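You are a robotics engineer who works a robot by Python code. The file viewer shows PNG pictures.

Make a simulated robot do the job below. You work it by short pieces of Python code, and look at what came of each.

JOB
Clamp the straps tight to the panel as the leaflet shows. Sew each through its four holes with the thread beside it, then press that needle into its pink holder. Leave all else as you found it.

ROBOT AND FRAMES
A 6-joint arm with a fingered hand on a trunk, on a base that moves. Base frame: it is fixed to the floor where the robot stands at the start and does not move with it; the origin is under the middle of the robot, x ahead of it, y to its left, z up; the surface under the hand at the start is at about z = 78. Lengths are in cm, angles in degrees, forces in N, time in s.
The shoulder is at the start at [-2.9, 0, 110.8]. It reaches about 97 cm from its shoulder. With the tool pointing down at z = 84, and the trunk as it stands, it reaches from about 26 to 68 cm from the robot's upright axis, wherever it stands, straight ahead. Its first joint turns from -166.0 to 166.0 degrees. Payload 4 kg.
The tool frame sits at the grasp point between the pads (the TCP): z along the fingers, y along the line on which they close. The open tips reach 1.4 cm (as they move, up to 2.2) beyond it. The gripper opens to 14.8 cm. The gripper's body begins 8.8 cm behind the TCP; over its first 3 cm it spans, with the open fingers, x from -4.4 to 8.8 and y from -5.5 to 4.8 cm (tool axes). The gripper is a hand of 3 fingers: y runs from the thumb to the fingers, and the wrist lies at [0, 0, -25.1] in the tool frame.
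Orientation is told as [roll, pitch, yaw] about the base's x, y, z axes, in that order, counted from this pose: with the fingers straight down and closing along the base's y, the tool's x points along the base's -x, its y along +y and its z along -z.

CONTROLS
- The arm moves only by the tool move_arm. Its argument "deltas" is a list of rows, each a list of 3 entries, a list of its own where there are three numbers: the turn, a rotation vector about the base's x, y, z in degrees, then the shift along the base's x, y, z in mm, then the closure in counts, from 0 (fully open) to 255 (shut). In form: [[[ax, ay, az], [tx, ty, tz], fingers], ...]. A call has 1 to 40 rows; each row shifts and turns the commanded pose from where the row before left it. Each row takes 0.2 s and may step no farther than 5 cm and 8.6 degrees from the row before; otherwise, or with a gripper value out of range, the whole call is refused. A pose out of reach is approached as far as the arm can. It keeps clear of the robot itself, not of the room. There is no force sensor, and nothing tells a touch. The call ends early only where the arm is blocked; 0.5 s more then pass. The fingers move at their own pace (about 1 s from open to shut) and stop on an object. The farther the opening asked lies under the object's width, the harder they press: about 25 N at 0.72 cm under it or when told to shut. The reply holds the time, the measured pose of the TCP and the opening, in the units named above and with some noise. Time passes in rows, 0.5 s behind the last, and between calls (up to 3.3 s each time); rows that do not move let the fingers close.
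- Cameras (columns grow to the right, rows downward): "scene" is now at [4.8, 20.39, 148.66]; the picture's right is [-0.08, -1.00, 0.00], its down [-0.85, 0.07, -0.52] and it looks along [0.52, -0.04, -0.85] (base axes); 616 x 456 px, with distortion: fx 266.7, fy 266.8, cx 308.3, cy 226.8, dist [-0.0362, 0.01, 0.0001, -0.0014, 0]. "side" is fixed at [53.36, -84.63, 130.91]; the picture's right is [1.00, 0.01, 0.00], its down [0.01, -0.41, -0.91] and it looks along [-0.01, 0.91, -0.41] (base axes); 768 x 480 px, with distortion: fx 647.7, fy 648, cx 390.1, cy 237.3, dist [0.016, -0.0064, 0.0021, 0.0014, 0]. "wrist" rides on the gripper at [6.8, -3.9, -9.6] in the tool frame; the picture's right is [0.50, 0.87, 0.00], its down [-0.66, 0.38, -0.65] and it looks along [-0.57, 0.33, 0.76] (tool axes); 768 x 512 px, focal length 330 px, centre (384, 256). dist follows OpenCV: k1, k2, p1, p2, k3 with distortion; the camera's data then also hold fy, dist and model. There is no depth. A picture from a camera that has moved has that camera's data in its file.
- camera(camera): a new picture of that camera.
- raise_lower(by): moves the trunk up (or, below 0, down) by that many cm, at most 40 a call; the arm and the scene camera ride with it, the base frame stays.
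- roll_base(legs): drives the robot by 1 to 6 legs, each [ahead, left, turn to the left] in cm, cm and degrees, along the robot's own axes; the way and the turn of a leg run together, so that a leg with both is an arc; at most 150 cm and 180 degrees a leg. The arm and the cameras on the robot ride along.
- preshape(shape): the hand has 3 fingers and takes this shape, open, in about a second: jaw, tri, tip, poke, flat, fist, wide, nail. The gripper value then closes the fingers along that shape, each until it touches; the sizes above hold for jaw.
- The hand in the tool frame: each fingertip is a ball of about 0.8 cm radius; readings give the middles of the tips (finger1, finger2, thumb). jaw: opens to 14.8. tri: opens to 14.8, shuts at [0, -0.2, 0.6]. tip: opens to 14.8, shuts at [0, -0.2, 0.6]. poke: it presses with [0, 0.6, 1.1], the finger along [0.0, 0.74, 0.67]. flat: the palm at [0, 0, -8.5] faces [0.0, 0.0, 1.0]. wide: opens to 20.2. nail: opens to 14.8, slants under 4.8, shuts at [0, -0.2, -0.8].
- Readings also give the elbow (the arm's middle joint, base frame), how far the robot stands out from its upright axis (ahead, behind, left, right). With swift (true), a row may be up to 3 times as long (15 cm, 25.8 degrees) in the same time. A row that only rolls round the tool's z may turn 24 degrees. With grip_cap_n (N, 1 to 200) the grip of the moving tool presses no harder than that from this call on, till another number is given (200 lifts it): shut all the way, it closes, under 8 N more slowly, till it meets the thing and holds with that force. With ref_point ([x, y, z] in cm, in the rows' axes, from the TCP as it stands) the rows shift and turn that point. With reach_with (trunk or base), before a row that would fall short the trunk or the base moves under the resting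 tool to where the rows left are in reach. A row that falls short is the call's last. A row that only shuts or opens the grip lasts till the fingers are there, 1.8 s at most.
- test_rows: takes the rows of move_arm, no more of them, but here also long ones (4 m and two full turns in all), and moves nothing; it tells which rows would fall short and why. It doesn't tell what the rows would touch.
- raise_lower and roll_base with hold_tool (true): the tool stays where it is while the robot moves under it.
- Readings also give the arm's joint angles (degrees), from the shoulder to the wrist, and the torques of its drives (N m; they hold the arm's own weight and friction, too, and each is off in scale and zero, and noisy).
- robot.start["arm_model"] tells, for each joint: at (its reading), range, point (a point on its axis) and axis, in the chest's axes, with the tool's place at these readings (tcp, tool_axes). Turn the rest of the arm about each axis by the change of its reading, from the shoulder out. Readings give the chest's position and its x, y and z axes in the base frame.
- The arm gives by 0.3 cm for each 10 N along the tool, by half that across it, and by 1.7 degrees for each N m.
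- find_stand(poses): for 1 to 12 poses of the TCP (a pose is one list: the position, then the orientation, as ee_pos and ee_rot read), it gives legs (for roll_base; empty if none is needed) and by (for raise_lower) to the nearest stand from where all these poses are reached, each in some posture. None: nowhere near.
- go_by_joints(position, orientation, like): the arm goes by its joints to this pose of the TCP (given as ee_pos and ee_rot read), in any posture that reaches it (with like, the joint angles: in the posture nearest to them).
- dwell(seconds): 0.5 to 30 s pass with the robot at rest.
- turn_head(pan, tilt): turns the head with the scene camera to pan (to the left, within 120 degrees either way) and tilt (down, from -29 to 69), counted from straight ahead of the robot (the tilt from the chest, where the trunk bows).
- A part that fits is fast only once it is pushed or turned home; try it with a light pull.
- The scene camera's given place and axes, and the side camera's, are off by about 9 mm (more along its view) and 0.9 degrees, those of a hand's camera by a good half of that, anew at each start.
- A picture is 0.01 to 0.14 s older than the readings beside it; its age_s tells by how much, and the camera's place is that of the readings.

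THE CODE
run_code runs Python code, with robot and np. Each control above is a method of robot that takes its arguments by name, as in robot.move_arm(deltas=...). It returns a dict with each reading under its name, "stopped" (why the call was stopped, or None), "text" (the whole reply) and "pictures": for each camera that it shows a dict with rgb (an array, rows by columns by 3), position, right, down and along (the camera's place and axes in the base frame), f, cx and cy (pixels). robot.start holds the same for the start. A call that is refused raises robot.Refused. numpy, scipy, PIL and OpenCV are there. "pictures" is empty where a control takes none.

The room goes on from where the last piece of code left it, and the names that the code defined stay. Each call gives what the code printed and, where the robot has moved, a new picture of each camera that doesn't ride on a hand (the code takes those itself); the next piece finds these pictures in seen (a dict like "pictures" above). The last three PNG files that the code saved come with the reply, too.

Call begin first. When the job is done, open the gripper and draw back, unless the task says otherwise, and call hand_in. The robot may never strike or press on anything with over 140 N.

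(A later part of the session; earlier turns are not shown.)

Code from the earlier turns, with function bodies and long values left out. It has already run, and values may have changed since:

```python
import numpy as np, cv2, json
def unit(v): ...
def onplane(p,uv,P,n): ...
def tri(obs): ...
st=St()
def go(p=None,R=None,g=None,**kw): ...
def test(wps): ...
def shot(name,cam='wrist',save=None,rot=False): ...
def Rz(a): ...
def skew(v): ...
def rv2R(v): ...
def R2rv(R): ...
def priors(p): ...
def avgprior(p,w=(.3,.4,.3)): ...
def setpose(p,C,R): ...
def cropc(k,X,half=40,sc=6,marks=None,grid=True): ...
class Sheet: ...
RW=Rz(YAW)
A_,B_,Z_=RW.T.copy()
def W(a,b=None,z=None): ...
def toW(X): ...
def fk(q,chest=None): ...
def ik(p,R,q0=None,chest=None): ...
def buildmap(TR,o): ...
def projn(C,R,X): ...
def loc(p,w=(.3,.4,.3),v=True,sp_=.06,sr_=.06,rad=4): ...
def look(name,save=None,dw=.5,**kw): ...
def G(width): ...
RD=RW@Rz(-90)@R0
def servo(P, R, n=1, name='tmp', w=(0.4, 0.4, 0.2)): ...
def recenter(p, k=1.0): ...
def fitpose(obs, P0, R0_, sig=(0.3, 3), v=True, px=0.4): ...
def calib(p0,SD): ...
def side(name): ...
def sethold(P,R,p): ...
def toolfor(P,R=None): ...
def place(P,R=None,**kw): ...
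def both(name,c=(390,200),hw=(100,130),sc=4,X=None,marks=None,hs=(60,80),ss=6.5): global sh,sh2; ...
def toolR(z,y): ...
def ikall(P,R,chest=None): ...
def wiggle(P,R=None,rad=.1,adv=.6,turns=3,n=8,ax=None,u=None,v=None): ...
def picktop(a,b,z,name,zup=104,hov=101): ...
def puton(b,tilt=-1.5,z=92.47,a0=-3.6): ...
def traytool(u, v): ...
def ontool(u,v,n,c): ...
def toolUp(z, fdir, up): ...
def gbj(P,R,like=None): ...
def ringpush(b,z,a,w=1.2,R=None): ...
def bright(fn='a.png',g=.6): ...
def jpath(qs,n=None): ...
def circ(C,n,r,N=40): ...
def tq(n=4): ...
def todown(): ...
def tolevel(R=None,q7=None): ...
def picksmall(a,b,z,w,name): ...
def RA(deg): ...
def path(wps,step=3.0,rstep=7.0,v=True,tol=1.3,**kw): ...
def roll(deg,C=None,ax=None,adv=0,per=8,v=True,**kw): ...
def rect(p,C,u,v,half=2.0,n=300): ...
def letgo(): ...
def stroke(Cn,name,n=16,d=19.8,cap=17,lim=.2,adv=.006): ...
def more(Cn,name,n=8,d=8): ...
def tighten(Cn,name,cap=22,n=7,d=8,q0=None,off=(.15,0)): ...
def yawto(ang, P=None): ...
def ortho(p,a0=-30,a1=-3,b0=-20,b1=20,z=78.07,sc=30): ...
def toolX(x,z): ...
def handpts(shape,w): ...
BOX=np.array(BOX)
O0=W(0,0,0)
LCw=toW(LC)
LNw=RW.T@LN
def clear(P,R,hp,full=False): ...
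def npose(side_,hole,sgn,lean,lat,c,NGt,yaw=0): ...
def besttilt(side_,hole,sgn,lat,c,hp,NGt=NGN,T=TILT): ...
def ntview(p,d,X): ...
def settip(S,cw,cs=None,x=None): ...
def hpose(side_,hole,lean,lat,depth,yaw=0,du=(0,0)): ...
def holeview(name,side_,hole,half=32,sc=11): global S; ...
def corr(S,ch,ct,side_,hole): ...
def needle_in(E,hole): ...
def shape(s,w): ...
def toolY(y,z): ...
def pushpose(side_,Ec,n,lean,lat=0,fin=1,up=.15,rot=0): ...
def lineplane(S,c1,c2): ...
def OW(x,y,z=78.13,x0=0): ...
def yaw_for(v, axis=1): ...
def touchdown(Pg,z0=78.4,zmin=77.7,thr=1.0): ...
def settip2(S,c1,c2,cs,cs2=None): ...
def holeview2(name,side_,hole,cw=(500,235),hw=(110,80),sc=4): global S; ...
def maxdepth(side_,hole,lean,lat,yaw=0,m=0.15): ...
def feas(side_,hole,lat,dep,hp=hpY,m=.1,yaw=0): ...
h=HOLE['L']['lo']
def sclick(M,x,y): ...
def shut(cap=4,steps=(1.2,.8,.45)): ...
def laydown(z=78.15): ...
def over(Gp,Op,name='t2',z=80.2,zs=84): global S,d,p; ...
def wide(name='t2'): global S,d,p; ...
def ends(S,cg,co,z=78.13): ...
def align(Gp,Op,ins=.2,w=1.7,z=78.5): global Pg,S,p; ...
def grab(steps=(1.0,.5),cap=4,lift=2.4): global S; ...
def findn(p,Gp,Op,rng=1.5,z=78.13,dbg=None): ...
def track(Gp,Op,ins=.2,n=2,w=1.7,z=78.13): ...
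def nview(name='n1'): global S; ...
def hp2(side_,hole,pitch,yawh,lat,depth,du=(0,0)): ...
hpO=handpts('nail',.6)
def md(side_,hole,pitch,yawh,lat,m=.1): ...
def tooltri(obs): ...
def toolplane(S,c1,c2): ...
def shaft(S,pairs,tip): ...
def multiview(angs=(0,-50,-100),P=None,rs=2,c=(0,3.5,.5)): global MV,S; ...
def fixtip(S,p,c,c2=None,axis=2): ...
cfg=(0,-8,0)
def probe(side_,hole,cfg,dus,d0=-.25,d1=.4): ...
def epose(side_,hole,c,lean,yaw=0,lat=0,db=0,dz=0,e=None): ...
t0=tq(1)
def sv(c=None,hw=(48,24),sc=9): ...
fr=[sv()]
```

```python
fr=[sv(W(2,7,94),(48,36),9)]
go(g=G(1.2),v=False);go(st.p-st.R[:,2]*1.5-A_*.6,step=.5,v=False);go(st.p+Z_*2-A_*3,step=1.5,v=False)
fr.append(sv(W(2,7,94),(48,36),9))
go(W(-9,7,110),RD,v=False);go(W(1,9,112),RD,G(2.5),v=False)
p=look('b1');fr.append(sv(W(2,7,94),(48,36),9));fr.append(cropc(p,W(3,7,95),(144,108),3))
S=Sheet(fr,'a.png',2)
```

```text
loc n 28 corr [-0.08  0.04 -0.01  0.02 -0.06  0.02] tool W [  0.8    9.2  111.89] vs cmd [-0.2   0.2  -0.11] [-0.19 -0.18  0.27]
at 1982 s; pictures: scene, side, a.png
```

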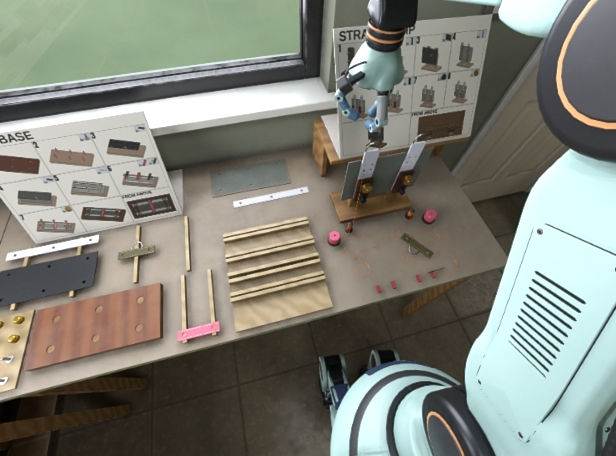

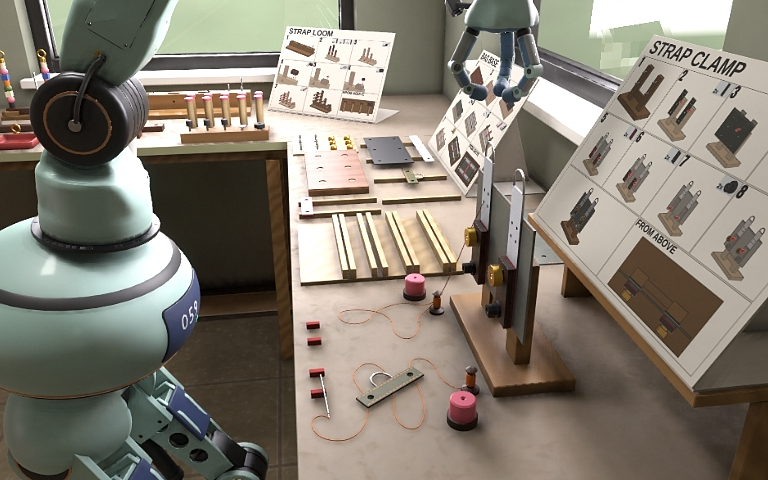

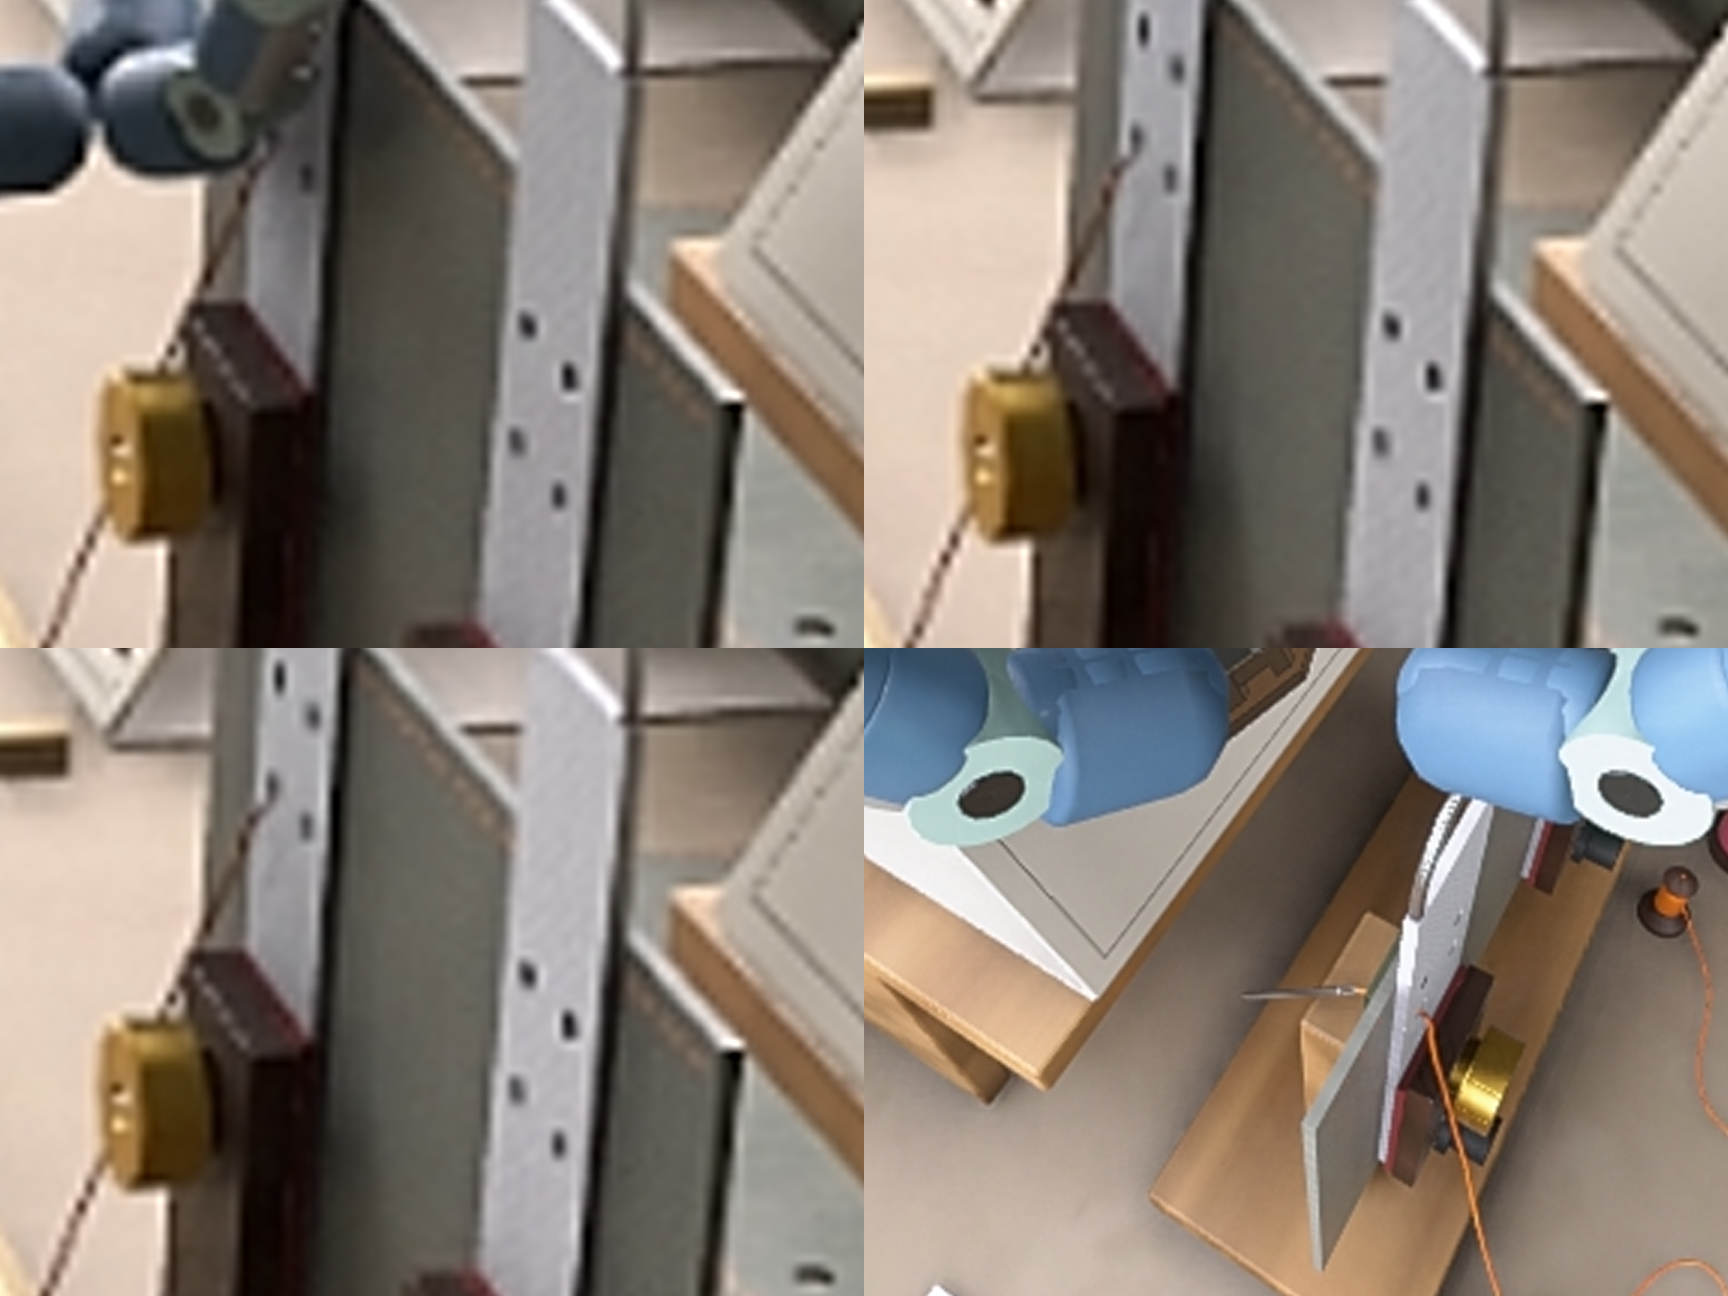

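```python
pA=p
go(W(4,8,112),RD,v=False);pB=look('b2')
go(W(3,20,110),Rz(-30)@RD,v=False);go(W(4.5,21,101),v=False);pC=look('b3')
X0=W(3,7.5,94)
S=Sheet([cropc(pA,X0,(44,32),10),cropc(pB,X0,(44,32),10),cropc(pC,X0,(66,48),20/3),cropc(pC,(384,256),(352,256),1.25)],'a.png',2)
```

```text
loc n 18 corr [-0.01  0.04 -0.03 -0.04 -0.02  0.09] tool W [  3.82   8.15 111.88] vs cmd [-0.18  0.15 -0.12] [-0.23 -0.19  0.34]
loc n 0 corr [0. 0. 0. 0. 0. 0.] tool W [  4.29  21.16 100.96] vs cmd [-0.21  0.16 -0.04] [-0.07 -0.13  0.11]
at 1991 s; pictures: scene, side, a.png
```

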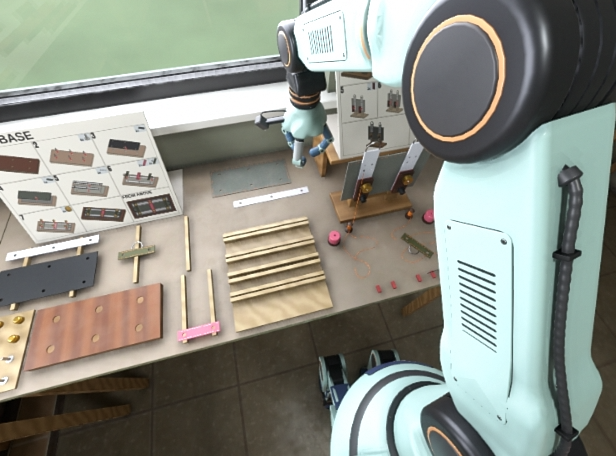

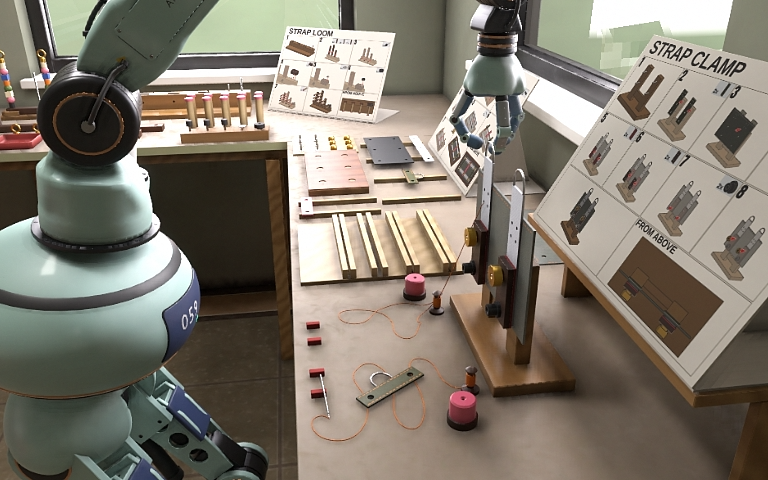

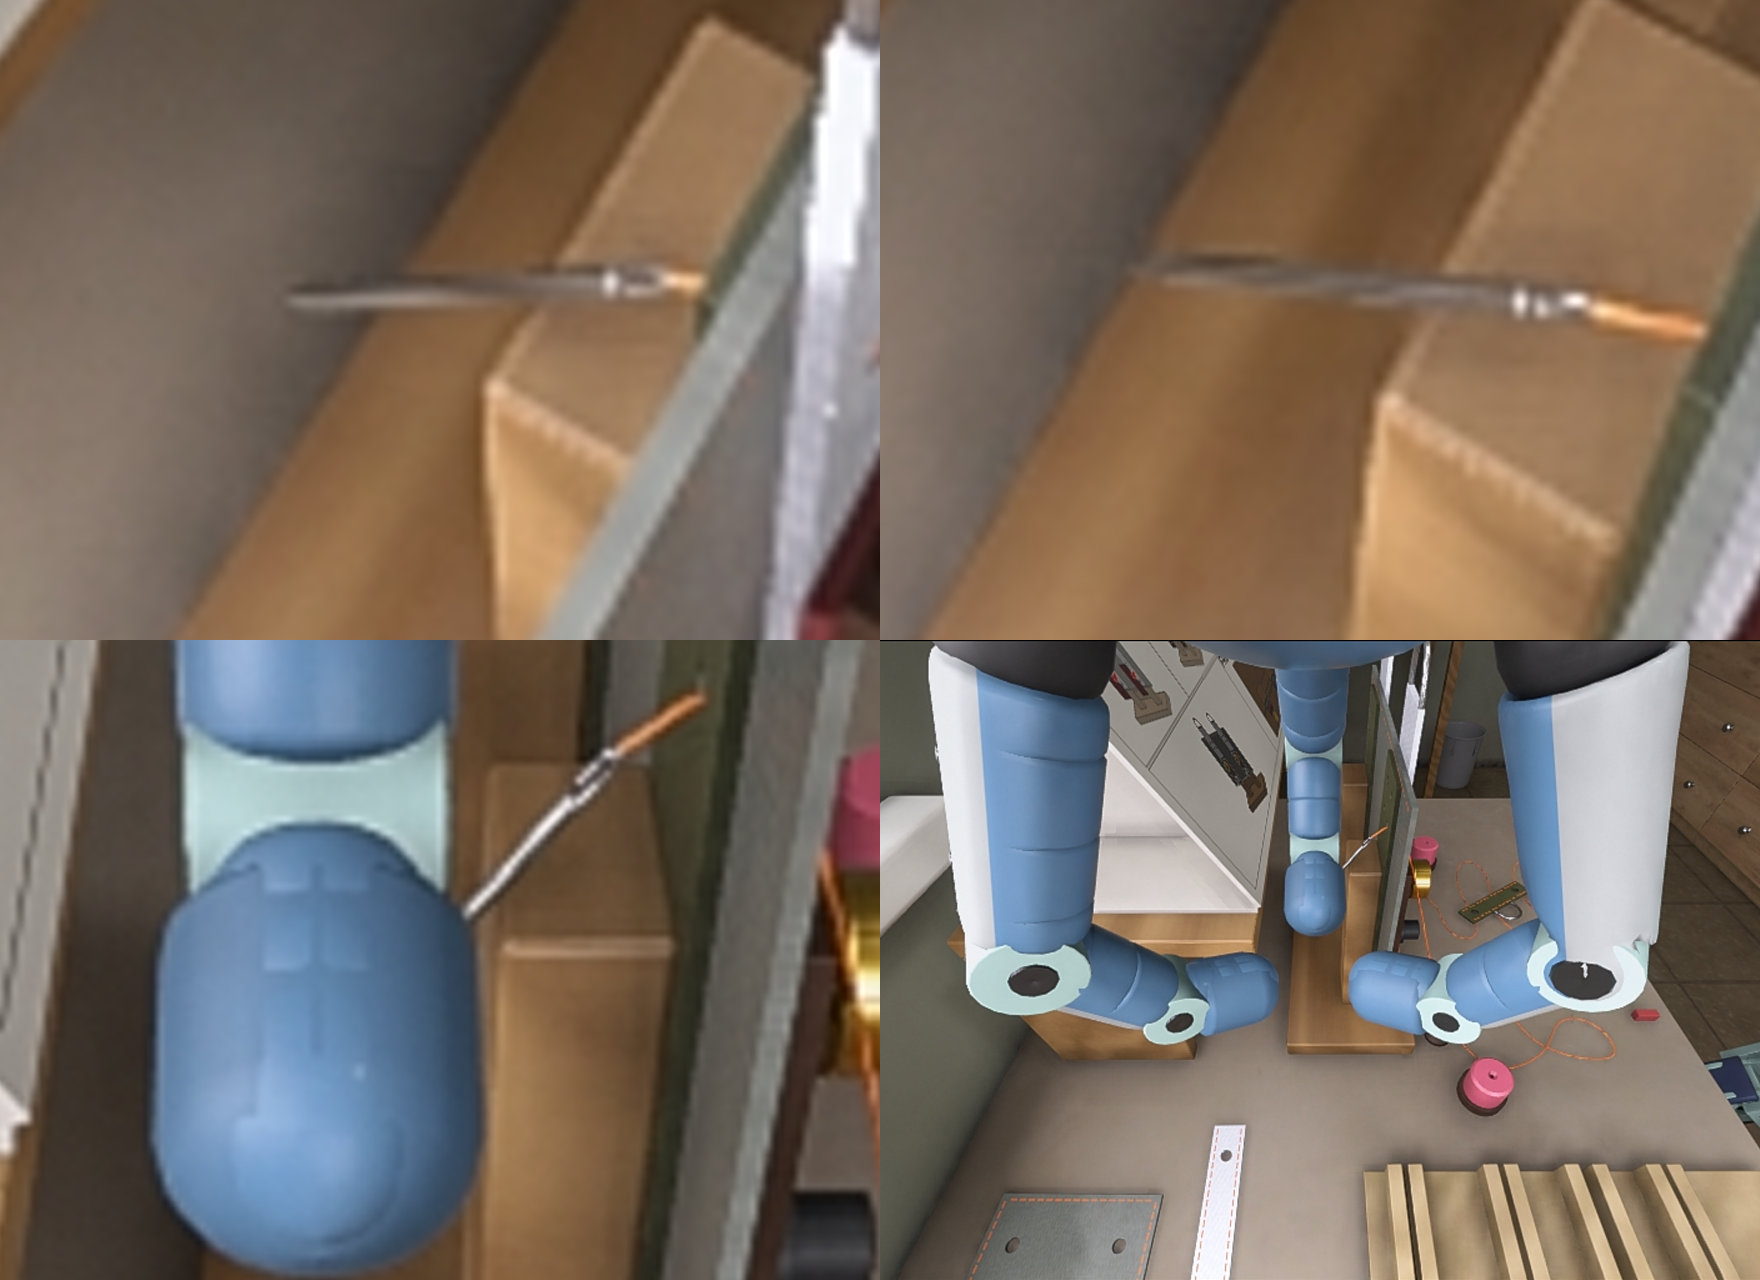

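```python
E,e=tri([S(668,278),S(1590,307),S(614,750)]);print(toW(E),e)
T,e=tri([S(287,300),S(1135,268)]);print(toW(T),e,np.linalg.norm(T-E))
o,n=lineplane(S,(614,750),(467,915));T2=onplane(*S(287,300),o,n);T3=onplane(*S(1135,268),o,n);print(toW(T2),toW(T3),np.linalg.norm(T2-E))
Q,e=tri([S(487,382),S(1382,398),S(503,943)]);print('post corner',toW(Q),e)
X0=W(7,13,93)
S=Sheet([cropc(pA,X0,(88,64),5),cropc(pB,X0,(88,64),5),cropc(pC,X0,(132,96),10/3)],'a.png',2)
```

```text
[ 1.04  7.16 96.7 ] [array([0.1, 0.1]), array([-0.,  0.]), array([-0.2, -0.1])]
[ 5.05  7.12 91.07] [array([-0.,  0.]), array([ 0., -0.])] 6.911138671792702
[ 5.13  7.03 90.76] [ 5.08  7.06 90.85] 7.21153586399237
post corner [ 2.26  7.9  94.57] [array([-0.1, -0.1]), array([ 0. , -0.1]), array([0.2, 0.1])]
at 1991 s; pictures: a.png
```

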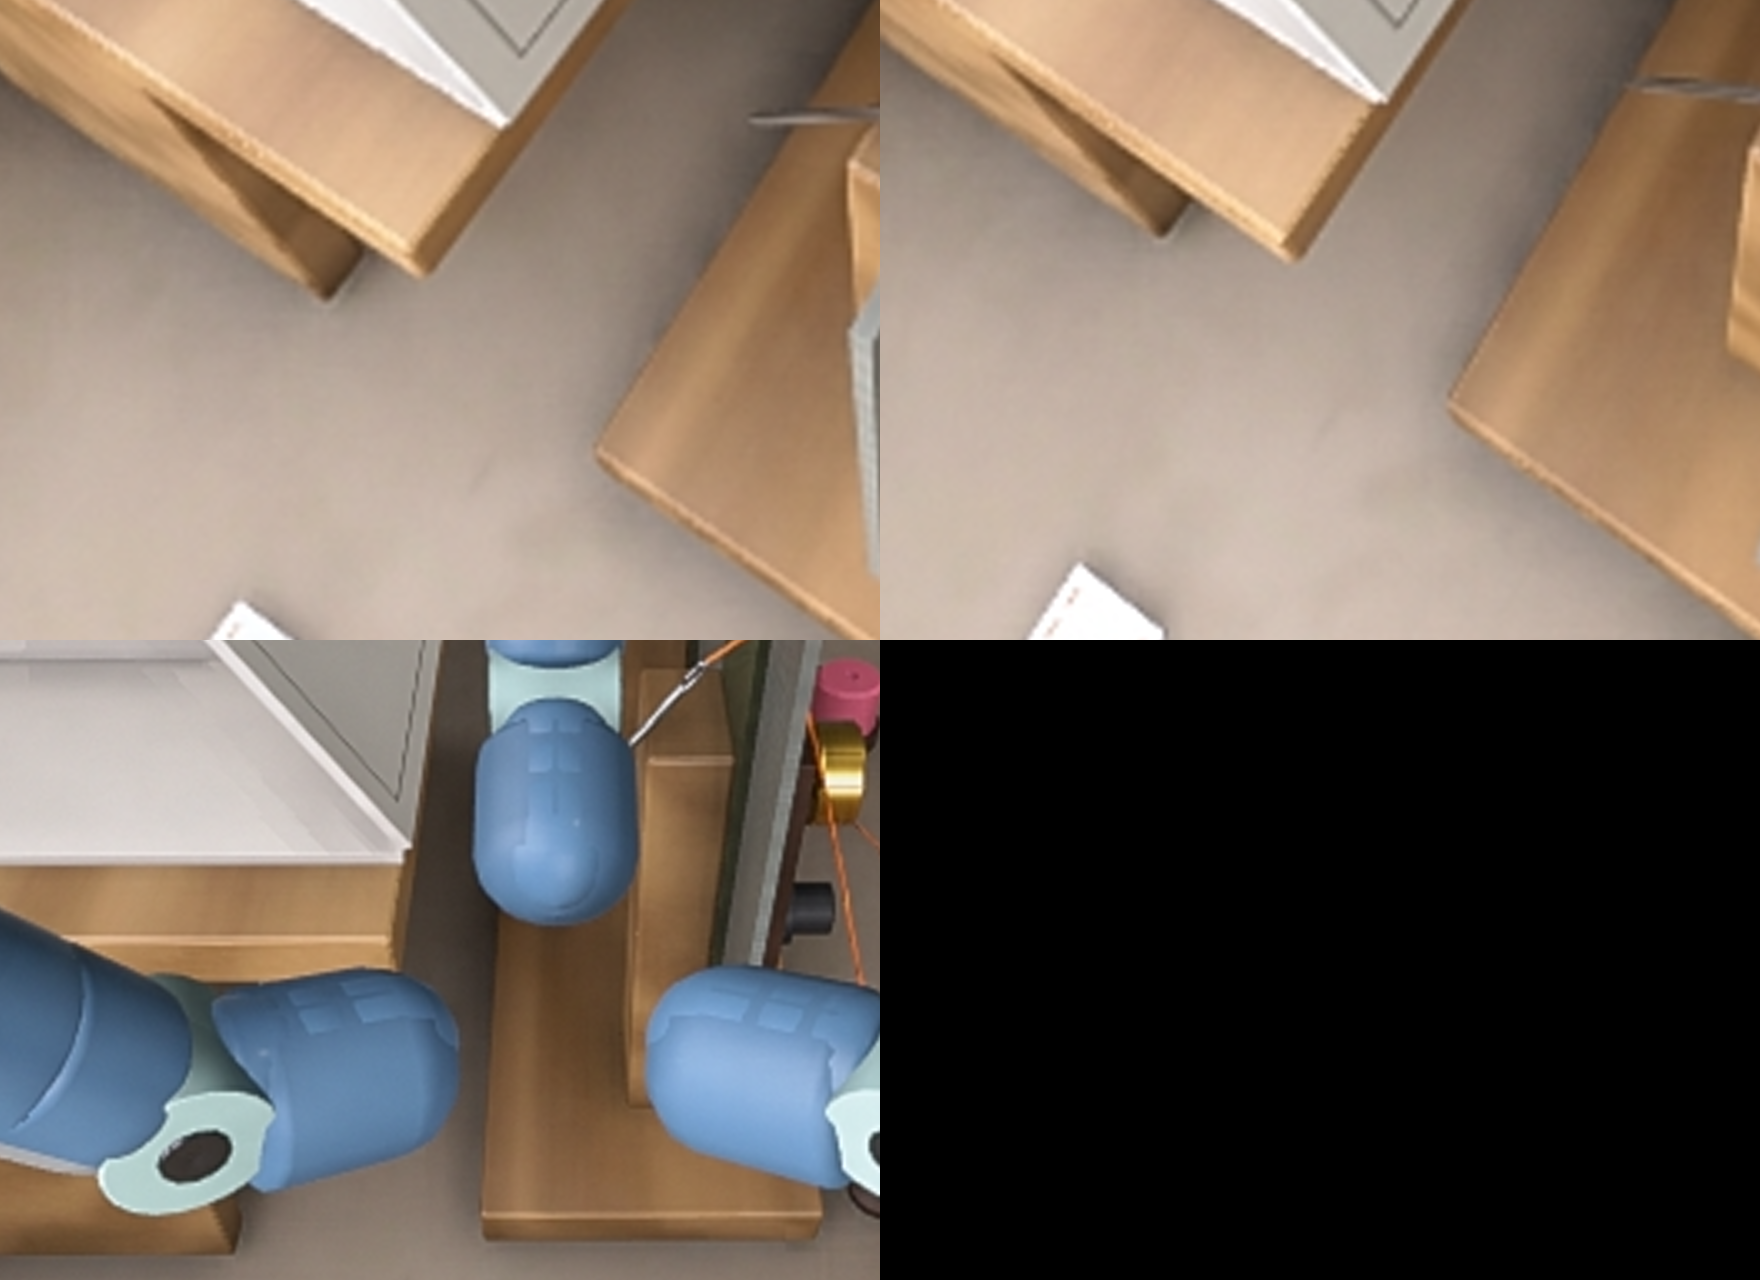

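```python
for nm,c in [('leaflet corner',[(503,127),(1383,101),(408,849)]),('shelf top',[(413,260),(1285,247),(388,938)]),('leg',[(328,300),(1162,238),(236,1252)]),('base',[(597,453),(1450,403),(484,1213)])]:
    Q,e=tri([S(*x) for x in c]);print(nm,toW(Q),e)
print(LCw,LNw)
# leaflet side edge in view C
o,n=lineplane(S,(408,849),(222,642));
for c in [(408,849),(222,642)]:
    print(toW(onplane(*S(*c),W(0,toW(tri([S(503,127),S(1383,101),S(408,849)])[0])[1],0),B_)))
```

```text
leaflet corner [ 7.9  10.05 93.63] [array([-0.5,  0.3]), array([ 0.5, -0.4]), array([0.1, 0.1])]
shelf top [ 8.08 12.47 93.12] [array([0.4, 0.8]), array([0.3, 0. ]), array([-1.2, -0.5])]
leg [15.05 12.42 78.47] [array([-0.2, -0.2]), array([-0.2, -0.2]), array([0.6, 0.2])]
base [ 6.91 11.91 79.98] [array([-0.1,  0.6]), array([ 0. , -0.6]), array([ 0.1, -0. ])]
[ 17.54  -7.65 110.24] [-0.87 -0.    0.49]
[ 7.9  10.05 93.63]
[10.91 10.05 99.03]
at 1991 s; pictures: none, as the robot has not moved
```

```python
for c in [(620,0),(503,127),(1462,0),(1383,101),(440,642),(408,849)]:
    print(c,toW(onplane(*S(*c),W(0,0,93.6),Z_)))
# far end of the leaflet's foot, from the side and scene cameras
d=side('lf');sc_=shot('lfc','scene')
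S2=Sheet([cropc(d,(640,320),(120,110),3.5),cropc(pC,(430,200),(120,110),3.5)],'a.png')
```

```text
(620, 0) [ 7.58  7.19 93.6 ]
(503, 127) [ 7.94 10.09 93.6 ]
(1462, 0) [ 7.72  8.01 93.6 ]
(1383, 101) [ 7.9 10.  93.6]
(440, 642) [ 7.82  1.25 93.6 ]
(408, 849) [ 7.9  10.02 93.6 ]
at 1994 s; pictures: a.png
```

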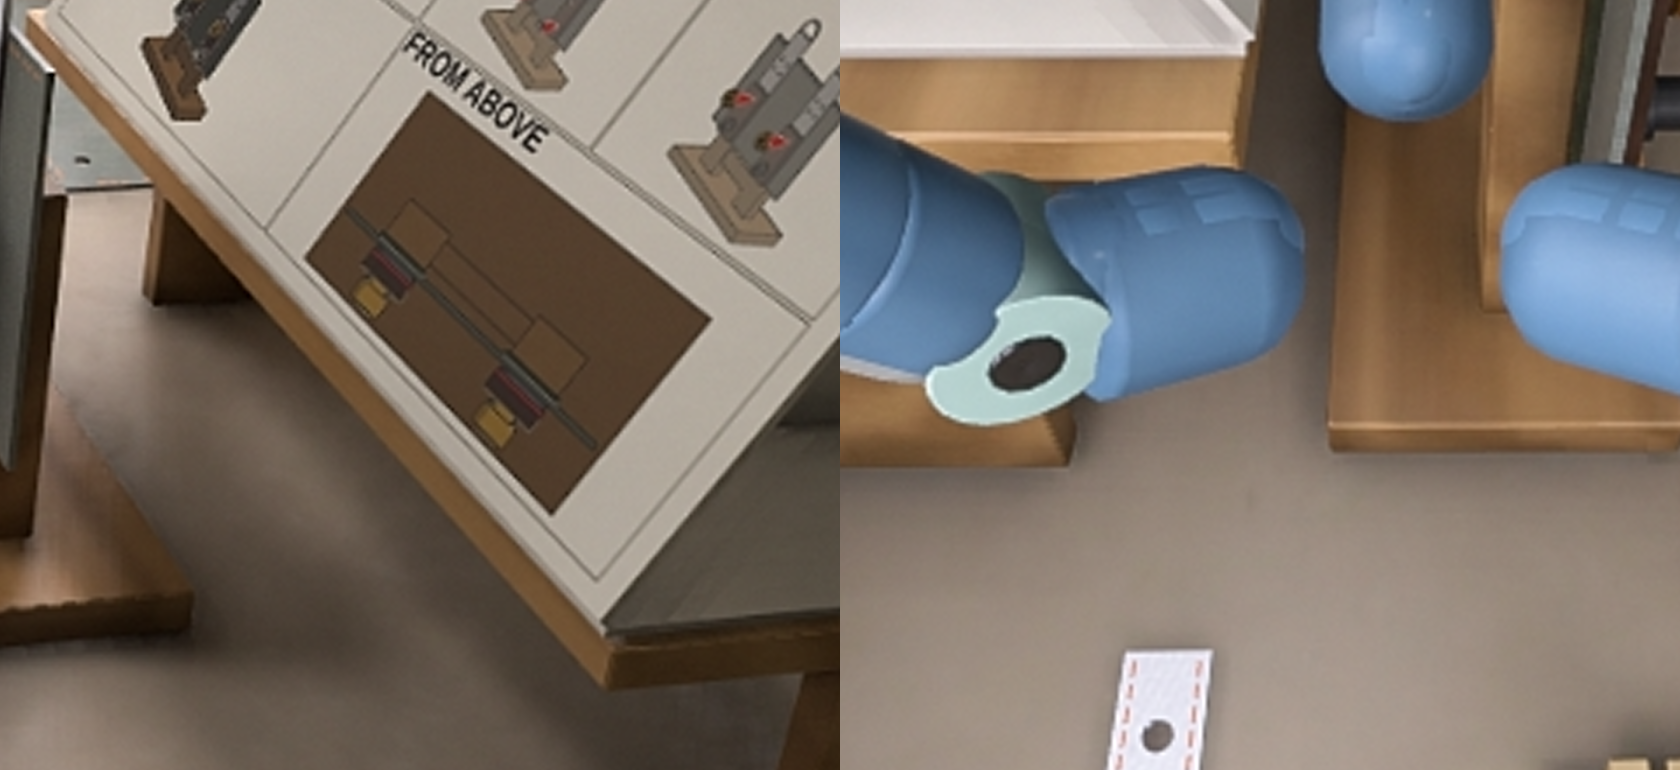

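```python
print(toW(onplane(*S2(603,628),W(0,0,93.6),Z_)),toW(onplane(*S2(610,655),W(0,0,93.3),Z_)),toW(onplane(*S2(40,14),W(0,0,93.6),Z_)))
BOX[2]=[7.85,30,-30,12.6,91.7,93.4];BOX[1]=[-3.75,6.9,-11.9,11.9,78,79.7]
BOX=np.vstack([BOX,[15,30,10.8,12.5,78,92]])
LCw=np.array([7.75,0,93.6]);LNw=unit([-1,0,.557])
def clear(P,R,hp,full=False):
    X=((hp[:,:3]@R.T+P)-O0)@RW
    d=np.linalg.norm(np.maximum(np.maximum(BOX[None,:,0::2]-X[:,None],X[:,None]-BOX[None,:,1::2]),0),axis=2)-hp[:,3:4]
    dn=np.maximum((X-LCw)@LNw,0);db=np.maximum(np.maximum(X[:,1]-10.15,-29-X[:,1]),0);dz=np.maximum(np.maximum(93.4-X[:,2],X[:,2]-128),0)
    dl=np.sqrt(dn**2+db**2+dz**2)-hp[:,3]
    if full: i,j=np.unravel_index(d.argmin(),d.shape);return round(d.min(),2),hp[i],BOX[j],round(dl.min(),2),hp[dl.argmin()]
    return min(d.min(),dl.min())
E=W(1.04,7.16,96.7);T=W(5.08,7.06,90.85);u=unit(T-E)
hp15=handpts('nail',1.4)
res=[]
e1=unit(-B_-u*(u@-B_));e2=np.cross(u,e1)
for mode in ('x+','x-','y'):
  for s in ([.25] if mode=='y' else [1.4,1.8,2.4,3.0]):
    for ro in range(-90,91,5):
      for tl in (-8,0,8):
        z=e1*np.cos(np.radians(ro))+e2*np.sin(np.radians(ro));z=unit(z+u*np.tan(np.radians(tl)))
        if mode=='y': R=toolY(-u,z);g=np.array([0,0,-.35])
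        else:
            x=u if mode=='x+' else -u;x=unit(x-z*(x@z));R=toolX(x,z);g=np.array([0,-.3,-.35])
        P=T-u*s-R@g;res.append((round(clear(P,R,hp15),2),mode,s,ro,tl,np.round(z@RW,2)))
res.sort(key=lambda r:-r[0])
for m in ('x+','x-','y'): print([r for r in res if r[1]==m][:5])
```

```text
[  7.6  -32.58  93.6 ] [  7.41 -33.29  93.3 ] [ 7.91 10.35 93.6 ]
[(np.float64(-0.05), 'x+', 1.4, 20, -8, array([-0.37, -0.93, -0.07])), (np.float64(-0.22), 'x+', 1.8, 20, -8, array([-0.37, -0.93, -0.07])), (np.float64(-0.23), 'x+', 1.4, 25, -8, array([-0.43, -0.9 , -0.11])), (np.float64(-0.24), 'x+', 1.4, 15, -8, array([-0.3 , -0.95, -0.02])), (np.float64(-0.27), 'x+', 1.4, 15, 0, array([-0.22, -0.97, -0.14]))]
[(np.float64(-0.57), 'x-', 2.4, 45, 8, array([-0.5, -0.7, -0.5])), (np.float64(-0.63), 'x-', 2.4, 40, 8, array([-0.45, -0.76, -0.47])), (np.float64(-0.67), 'x-', 3.0, 35, 0, array([-0.48, -0.82, -0.32])), (np.float64(-0.67), 'x-', 3.0, 50, 8, array([-0.55, -0.64, -0.54])), (np.float64(-0.69), 'x-', 2.4, 35, 8, array([-0.39, -0.81, -0.43]))]
[(np.float64(0.0), 'y', 0.25, 30, 8, array([-0.34, -0.86, -0.39])), (np.float64(-0.13), 'y', 0.25, 25, 8, array([-0.27, -0.9 , -0.34])), (np.float64(-0.25), 'y', 0.25, 15, -8, array([-0.3 , -0.95, -0.02])), (np.float64(-0.27), 'y', 0.25, 20, 0, array([-0.29, -0.94, -0.18])), (np.float64(-0.3), 'y', 0.25, 10, -8, array([-0.23, -0.97,  0.03]))]
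at 1994 s; pictures: none, as the robot has not moved
```

```python
def gripposes(T,u,hp,modes,ros=range(-90,91,5),tls=(-12,-6,0,6,12),ref=-B_):
    res=[];e1=unit(ref-u*(u@ref));e2=np.cross(u,e1)
    for phi,ss in modes:          # phi: direction of the tip->eye line in the tool's xy plane
        ax=np.array([np.cos(np.radians(phi)),np.sin(np.radians(phi)),0])
        if phi%120==90: g=np.array([0,0,-.35])
        else:
            th=[a for a in (30,150,270) if abs(np.cos(np.radians(a-phi)))<.01][0];g=np.array([.3*np.cos(np.radians(th)),.3*np.sin(np.radians(th)),-.35])
        for s in ss:
            for ro in ros:
                for tl in tls:
                    z=e1*np.cos(np.radians(ro))+e2*np.sin(np.radians(ro));z=unit(z+u*np.tan(np.radians(tl)))
                    R=toolX(unit(-u+z*(u@z)),z)@toolX(ax,[0,0,1.]).T
                    P=T-u*s-R@g;res.append((round(float(clear(P,R,hp)),2),phi,s,ro,tl,P,R))
    res.sort(key=lambda r:-r[0]);return res
res=gripposes(T,u,hp15,[(ph,[1.3,1.8,2.4]) for ph in range(0,360,60)]+[(ph,[.25]) for ph in (90,210,330)],ros=range(-30,91,5))
for ph in list(range(0,360,60))+[90,210,330]:
    r=[r for r in res if r[1]==ph][0];print(r[:5],np.round(r[6][:,2]@RW,2),clear(r[5],r[6],hp15,full=True))
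```

```text
(-0.52, 0, 1.8, 45, 12) [-0.46 -0.69 -0.56] (np.float64(-0.52), array([ 1.89,  1.09, -1.01,  0.8 ]), array([ 0.1 ,  2.3 ,  4.  ,  8.  , 79.  , 94.45]), np.float64(-0.5), array([ 0.  , -4.02, -8.67,  0.92]))
(0.0, 60, 1.3, 20, -12) [-0.4  -0.92 -0.01] (np.float64(0.0), array([-2.5 ,  1.44, -1.17,  0.8 ]), array([ 0.1 ,  2.3 ,  4.  ,  8.  , 79.  , 94.45]), np.float64(1.25), array([ 0.  , -1.47, -0.86,  0.8 ]))
(-0.6, 120, 2.4, 50, 12) [-0.5  -0.63 -0.59] (np.float64(-0.6), array([-1.58,  0.91, -0.94,  0.8 ]), array([ 0.1 ,  2.3 ,  4.  ,  8.  , 79.  , 94.45]), np.float64(-0.54), array([  7.3,  -4.3, -10.8,   2. ]))
(0.0, 180, 1.3, 20, -12) [-0.4  -0.92 -0.01] (np.float64(0.0), array([ 0.  , -2.89, -1.17,  0.8 ]), array([ 0.1 ,  2.3 ,  4.  ,  8.  , 79.  , 94.45]), np.float64(1.25), array([ 1.27,  0.74, -0.86,  0.8 ]))
(-0.52, 240, 1.8, 45, 12) [-0.46 -0.69 -0.56] (np.float64(-0.52), array([ 0.  , -2.18, -1.01,  0.8 ]), array([ 0.1 ,  2.3 ,  4.  ,  8.  , 79.  , 94.45]), np.float64(-0.5), array([-3.48,  2.01, -8.67,  0.92]))
(0.0, 300, 1.3, 20, -12) [-0.4  -0.92 -0.01] (np.float64(0.0), array([ 2.5 ,  1.44, -1.17,  0.8 ]), array([ 0.1 ,  2.3 ,  4.  ,  8.  , 79.  , 94.45]), np.float64(1.25), array([-1.27,  0.74, -0.86,  0.8 ]))
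(-0.04, 90, 0.25, 30, 12) [-0.29 -0.85 -0.44] (np.float64(-0.04), array([-2.19,  1.27, -1.09,  0.8 ]), array([ 0.1 ,  2.3 ,  4.  ,  8.  , 79.  , 94.45]), np.float64(0.67), array([ 4.03,  2.33, -6.81,  0.92]))
(0.13, 210, 0.25, 35, 12) [-0.35 -0.8  -0.48] (np.float64(0.13), array([ 4.03,  2.33, -6.81,  0.92]), array([  7.85,  30.  , -30.  ,  12.6 ,  91.7 ,  93.4 ]), np.float64(0.5), array([-3.75,  2.17, -7.74,  0.92]))
(0.13, 330, 0.25, 35, 12) [-0.35 -0.8  -0.48] (np.float64(0.13), array([-4.03,  2.33, -6.81,  0.92]), array([  7.85,  30.  , -30.  ,  12.6 ,  91.7 ,  93.4 ]), np.float64(0.5), array([ 0.  , -4.33, -7.74,  0.92]))
at 1994 s; pictures: none, as the robot has not moved
```

```python
print([ (j['range']) for j in robot.start['arm_model']['joints']] if 'joints' in robot.start['arm_model'] else robot.start['arm_model'])
hp12=handpts('nail',1.1)
res=gripposes(T,u,hp12,[(ph,[1.1,1.3]) for ph in (60,180,300)]+[(ph,[.25]) for ph in (90,210,330)],ros=range(10,46,3),tls=(-16,-12,-8,-4,0,4,8,12,16))
for ph in (60,180,300,90,210,330):
    for r in [r for r in res if r[1]==ph][:3]: print(r[:5],np.round(r[6][:,2]@RW,2),[np.round(q) for q in ikall(r[5],r[6])][:2],'cam',np.round(toW(r[5]+r[6]@[6.95,-4.2,-9.9]),0))
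```

```text
{'at': [22.4, 5.78, 0.0, 109.29, 3.84, 57.13, -114.27], 'range': [[-164.0, 164.0], [-84.0, 118.0], [0.0, 0.0], [2.0, 147.0], [-164.0, 164.0], [-115.0, 115.0], [-172.0, 172.0]], 'point': [[3.0, 0.0, -16.75], [3.0, 0.0, 0.0], [4.05, -0.43, 11.17], [9.98, -2.88, 36.87], [20.74, -7.31, 35.62], [40.42, -15.42, 25.67], [41.45, -15.42, 18.74]], 'axis': [[0.0, 0.0, -1.0], [0.3811, 0.9245, 0.0], [0.0, 0.0, 0.0], [0.3811, 0.9245, 0.0], [0.8374, -0.3452, -0.4237], [0.4065, 0.9117, 0.0606], [0.1476, -0.0001, -0.989]], 'slides': [False, False, False, False, False, False, False], 'tcp': [44.12, -15.43, 0.87], 'tool_axes': [[-0.989, -0.0001, -0.1476], [-0.0001, 1.0, -0.0001], [0.1476, -0.0001, -0.989]]}
(0.17, 60, 1.1, 22, -12) [-0.43 -0.9  -0.03] [array([ -22.,   88.,    0.,   17.,  106., -124.,    2.]), array([ -22.,   88.,    0.,   17.,  -74.,  124., -178.])] cam [15. 13. 96.]
(0.16, 60, 1.1, 22, -8) [-0.39 -0.92 -0.09] [array([ -23.,   80.,    0.,   33.,  112., -119.,   11.]), array([ -23.,   80.,    0.,   33.,  -68.,  119., -169.])] cam [15. 13. 97.]
(0.11, 60, 1.3, 22, -12) [-0.43 -0.9  -0.03] [array([ -22.,   86.,    0.,   21.,  107., -124.,    4.]), array([ -22.,   87.,    0.,   21.,  -73.,  124., -176.])] cam [15. 13. 97.]
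(0.17, 180, 1.1, 22, -12) [-0.43 -0.9  -0.03] [array([-22.,  89.,   0.,  17., -74., 124.,  62.]), array([ -22.,   89.,    0.,   17.,  106., -124., -118.])] cam [ 9. 16. 84.]
(0.16, 180, 1.1, 22, -8) [-0.39 -0.92 -0.09] [array([-23.,  80.,   0.,  33., -68., 119.,  71.]), array([ -23.,   80.,    0.,   33.,  112., -119., -109.])] cam [ 9. 16. 85.]
(0.11, 180, 1.3, 22, -12) [-0.43 -0.9  -0.03] [array([-22.,  87.,   0.,  21., -73., 124.,  64.]), array([ -22.,   87.,    0.,   21.,  107., -124., -116.])] cam [ 9. 16. 84.]
(0.17, 300, 1.1, 22, -12) [-0.43 -0.9  -0.03] [array([-22.,  89.,   0.,  17., -74., 124., -58.]), array([ -22.,   88.,    0.,   17.,  106., -124.,  122.])] cam [ 2. 19. 96.]
(0.16, 300, 1.1, 22, -8) [-0.39 -0.92 -0.09] [array([-23.,  80.,   0.,  33., -68., 119., -49.]), array([ -23.,   80.,    0.,   33.,  112., -119.,  131.])] cam [ 2. 18. 97.]
(0.11, 300, 1.3, 22, -12) [-0.43 -0.9  -0.03] [array([-22.,  87.,   0.,  21., -73., 124., -56.]), array([ -22.,   87.,    0.,   21.,  107., -124.,  124.])] cam [ 2. 19. 96.]
(0.04, 90, 0.25, 31, 8) [-0.35 -0.85 -0.39] [array([-22.,  67.,   0.,  48., -53., 104., 169.]), array([ -22.,   67.,    0.,   48.,  127., -104.,  -11.])] cam [16. 12. 95.]
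(0.02, 90, 0.25, 31, 12) [-0.3  -0.84 -0.45] [array([-22.,  63.,   0.,  54., -52.,  98., 171.]), array([-22.,  63.,   0.,  54., 128., -98.,  -9.])] cam [15. 12. 96.]
(0.02, 90, 0.25, 34, 12) [-0.34 -0.81 -0.47] [array([-21.,  64.,   0.,  52., -50., 100., 170.]), array([ -21.,   64.,    0.,   52.,  130., -100.,  -10.])] cam [16. 12. 96.]
(0.15, 210, 0.25, 34, 8) [-0.38 -0.82 -0.42] [array([-21.,  68.,   0.,  45., -51., 105.,  47.]), array([ -21.,   68.,    0.,   45.,  129., -105., -133.])] cam [ 6. 19. 89.]
(0.13, 210, 0.25, 31, 8) [-0.35 -0.85 -0.39] [array([-22.,  67.,   0.,  48., -54., 104.,  49.]), array([ -22.,   67.,    0.,   48.,  127., -104., -131.])] cam [ 6. 19. 88.]
(0.13, 210, 0.25, 34, 12) [-0.34 -0.81 -0.47] [array([-21.,  64.,   0.,  52., -50., 100.,  50.]), array([ -21.,   64.,    0.,   52.,  130., -100., -130.])] cam [ 6. 19. 89.]
(0.15, 330, 0.25, 34, 8) [-0.38 -0.82 -0.42] [array([-21.,  68.,   0.,  45., -51., 105., -73.]), array([ -21.,   68.,    0.,   45.,  129., -105.,  107.])] cam [  4.  14. 101.]
(0.13, 330, 0.25, 31, 8) [-0.35 -0.85 -0.39] [array([-22.,  67.,   0.,  48., -53., 104., -71.]), array([ -22.,   67.,    0.,   48.,  127., -104.,  109.])] cam [  3.  14. 101.]
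(0.13, 330, 0.25, 34, 12) [-0.34 -0.81 -0.47] [array([-21.,  64.,   0.,  52., -50., 100., -70.]), array([ -21.,   64.,    0.,   52.,  130., -100.,  110.])] cam [  3.  13. 102.]
at 1994 s; pictures: none, as the robot has not moved
```

```python
hp17=handpts('nail',1.6)
res=gripposes(T,u,hp17,[(330,[.2])],ros=range(24,42,2),tls=(2,4,6,8,10,12))
for r in res[:5]: print(r[:5],clear(r[5],r[6],hp17,full=True))
Pg,Rg=res[0][5:7]
print([round(clear(Pg-Rg[:,2]*t,Rg,hp17),2) for t in (0,.5,1,1.5,2,3,4,5,6,8,10)])
def pathclear(wps,hp,n=12):
    out=[];p_,R_=st.p,st.R
    for P1,R1 in wps:
        rv=R2rv(R1@R_.T);out.append(round(min(clear(p_+(P1-p_)*t,rv2R(rv*t)@R_,hp) for t in np.linspace(0,1,n)),2));p_,R_=P1,R1
    return out
wp=[(W(3,24,101),st.R),(Pg-Rg[:,2]*14+Z_*2,Rg),(Pg-Rg[:,2]*5,Rg)]
print(pathclear(wp,hp17),test(wp))
```

```text
(0.15, 330, 0.2, 34, 10) (np.float64(0.15), array([ 2.28,  1.31, -1.09,  0.8 ]), array([ 0.1 ,  2.3 ,  4.  ,  8.  , 79.  , 94.45]), np.float64(0.33), array([ 0.  , -4.36, -7.74,  0.92]))
(0.15, 330, 0.2, 36, 10) (np.float64(0.15), array([-3.77,  2.18, -7.74,  0.92]), array([  7.85,  30.  , -30.  ,  12.6 ,  91.7 ,  93.4 ]), np.float64(0.19), array([ 0.  , -4.36, -7.74,  0.92]))
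(0.12, 330, 0.2, 32, 8) (np.float64(0.12), array([ 2.28,  1.31, -1.09,  0.8 ]), array([ 0.1 ,  2.3 ,  4.  ,  8.  , 79.  , 94.45]), np.float64(0.16), array([ 0.  , -4.69, -6.81,  0.92]))
(0.12, 330, 0.2, 34, 8) (np.float64(0.2), array([ 2.28,  1.31, -1.09,  0.8 ]), array([ 0.1 ,  2.3 ,  4.  ,  8.  , 79.  , 94.45]), np.float64(0.12), array([ 0.  , -4.69, -6.81,  0.92]))
(0.12, 330, 0.2, 36, 12) (np.float64(0.12), array([-4.06,  2.34, -6.81,  0.92]), array([  7.85,  30.  , -30.  ,  12.6 ,  91.7 ,  93.4 ]), np.float64(0.41), array([ 0.  , -4.36, -7.74,  0.92]))
[np.float64(0.15), np.float64(0.29), np.float64(0.32), np.float64(0.33), np.float64(0.32), np.float64(-0.15), np.float64(-0.71), np.float64(-0.8), np.float64(-0.8), np.float64(0.85), np.float64(2.66)]
[np.float64(6.35), np.float64(6.45), np.float64(-0.8)] would fall short: row 2, 3 (row 2: joint 5 at its end (1 is at the shoulder); short by 5.4 cm and 78.0 degrees; another posture of the arm reaches the last pose; with reach_with the robot looks for a place from which the rows are in reach)
fingertips at the last pose, as now bent (base frame): [[70.3, 8.5, 93.3], [73.5, 8.5, 91.8], [73.0, 7.0, 94.9]]
at 1998 s; pictures: scene, side
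```

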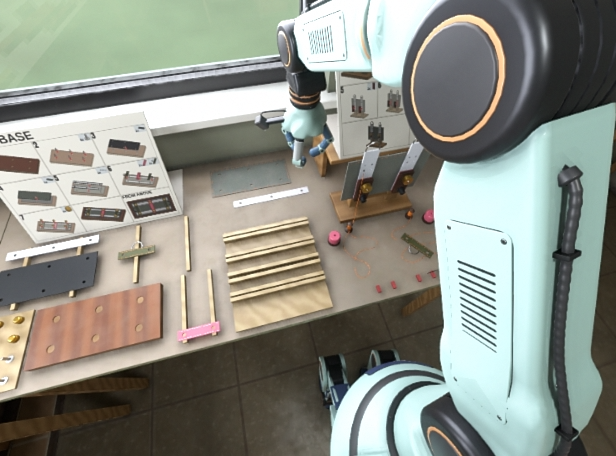

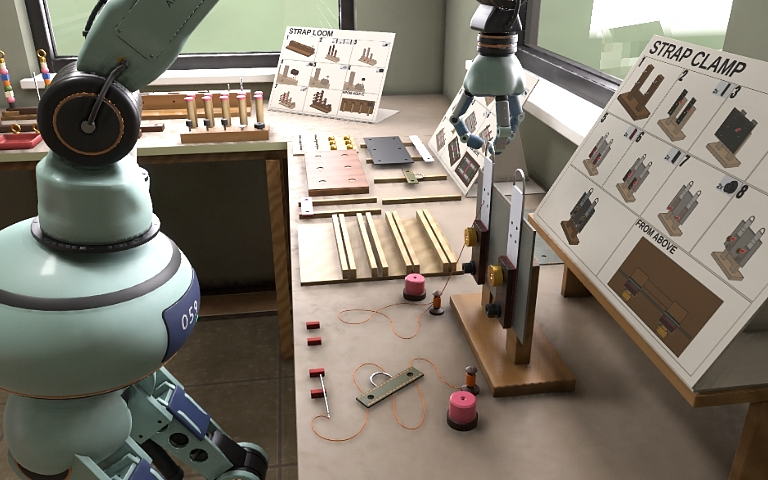

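```python
def escape(P,R,hp,goal,n=20,step=.5,cap=.7):
    pts=[P];dirs=[unit(goal+RW@np.array([x,y,z])) for x in (-.8,-.4,0,.4,.8) for y in (-.4,0,.4) for z in (-.8,-.4,0,.4,.8) if np.linalg.norm(goal+RW@np.array([x,y,z]))>.3]
    for i in range(n):
        sc=[min(clear(pts[-1]+d*step,R,hp),cap)+min(clear(pts[-1]+d*step*3,R,hp),cap)*.7+.25*(d@goal) for d in dirs]
        pts.append(pts[-1]+dirs[int(np.argmax(sc))]*step)
    return pts
pts=escape(Pg,Rg,hp17,B_,n=22)
for q in pts[::2]: print(np.round(toW(q),1),round(clear(q,Rg,hp17),2),np.round(Rg.T@(T-q),1))
def twist(R):
    z=R[:,2];ax=np.cross([0,0,-1.],z);Q=rv2R(unit(ax)*np.arccos(-z[2]));return np.degrees(R2rv(Q.T@R@RD.T)[2])
ang=twist(Rg);print(ang,st.last['joint angles'])
Pw=W(2,24,101)
print(test([(Pw,st.R),(Pw,Rz((ang-30)/2 if ang>0 else (ang+330)/2)@RD),(Pw,Rz(ang)@RD),(pts[-1]+B_*3+Z_*2,Rg)]+[(q,Rg) for q in pts[::-4]]))
```

```text
[ 4.8  6.8 90.9] 0.15 [-0.2  0.1 -0.3]
[ 4.6  7.7 91. ] 0.73 [-0.6 -0.4  0.4]
[ 4.6  8.7 91. ] 0.89 [-0.8 -0.9  1.2]
[ 4.6  9.7 91. ] 0.96 [-1.  -1.5  2.1]
[ 4.6 10.7 91. ] 0.97 [-1.1 -2.   2.9]
[ 4.6 11.7 91. ] 1.24 [-1.3 -2.6  3.7]
[ 4.6 12.7 91. ] 1.3 [-1.5 -3.1  4.5]
[ 4.6 13.7 91. ] 1.32 [-1.6 -3.7  5.3]
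[ 4.6 14.7 91. ] 1.63 [-1.8 -4.2  6.2]
[ 4.6 15.7 91. ] 2.24 [-2.  -4.8  7. ]
[ 4.6 16.7 91. ] 3.02 [-2.1 -5.3  7.8]
[ 4.6 17.7 91. ] 3.89 [-2.3 -5.9  8.6]
93.95245198341254 [-18.3, 28.4, 0.0, 81.2, -3.2, 62.3, 39.7]
would fall short: row 4 (row 4: joint 5 at its end (1 is at the shoulder); short by 0.4 cm and 3.0 degrees; another posture of the arm reaches the last pose; with reach_with the robot looks for a place from which the rows are in reach)
fingertips at the last pose, as now bent (base frame): [[68.7, 5.1, 91.2], [72.0, 5.1, 89.7], [71.5, 3.6, 92.8]]
at 2002 s; pictures: scene, side
```

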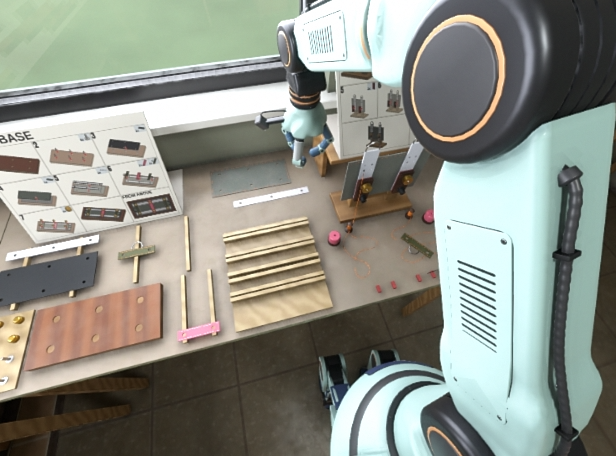

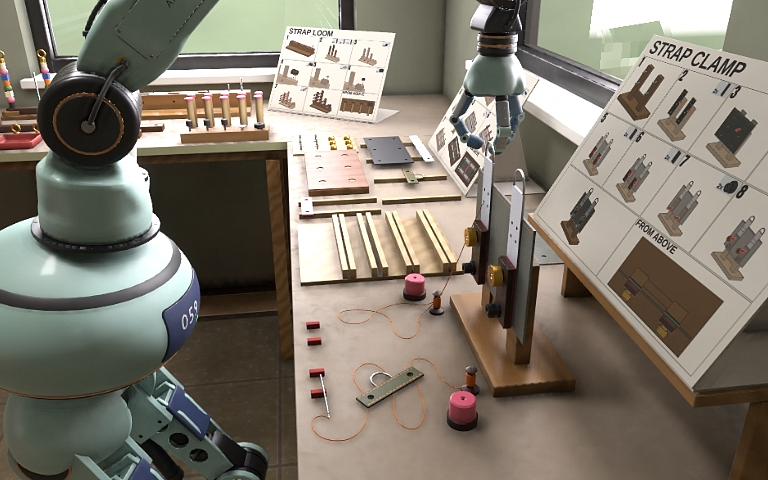

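```python
Ry=Rz(ang)@RD;rv=R2rv(Rg@Ry.T)
go(Pw,g=G(1.6),v=False);yawto(ang)
wp=[(W(4,21,96),rv2R(rv*.7)@Ry),(W(4.6,17.5,92),rv2R(rv*.95)@Ry),(W(4.6,16,91),Rg),(W(4.6,13,91),Rg)]
print(pathclear(wp,hp17),test(wp))
path([(P,R,None) for P,R in wp[:3]],step=1.5,rstep=5)
pA=look('g1')
go(*wp[3],step=1)
pB=look('g2')
S=Sheet([cropc(pA,(E+T)/2,(110,80),4,marks=[E,T]),cropc(pB,(E+T)/2,(110,80),4,marks=[E,T])],'a.png')
```

```text
[np.float64(7.42), np.float64(3.9), np.float64(2.43), np.float64(1.27)] every row is in reach
fingertips at the last pose, as now bent (base frame): [[68.3, 10.2, 91.2], [70.8, 10.2, 90.1], [70.5, 9.0, 92.5]]
t2014 pos [69.16 12.09 90.84] rot [-60.4  24.8  -0.5] err [-0.31  0.09 -0.16] [0.18 0.18 0.45] w 1.47 q [-28.8, 72.1, 0.0, 36.7, -47.9, 111.3, -71.5] 
loc n 1 corr [ 0.04  0.01  0.02 -0.01 -0.01  0.02] tool W [ 4.48 16.11 90.88] vs cmd [-0.12  0.11 -0.12] [0.12 0.03 0.26]
t2016 pos [69.69  9.1  90.78] rot [-60.4  24.7  -0.6] err [-0.28  0.06 -0.22] [0.18 0.08 0.35] w 1.47 q [-26.4, 69.0, 0.0, 42.8, -48.4, 107.6, -70.7] 
loc n 0 corr [ 0.  0.  0. -0.  0.  0.] tool W [ 4.45 13.12 90.86] vs cmd [-0.15  0.12 -0.14] [0.17 0.02 0.3 ]
at 2017 s; pictures: scene, side, a.png
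```

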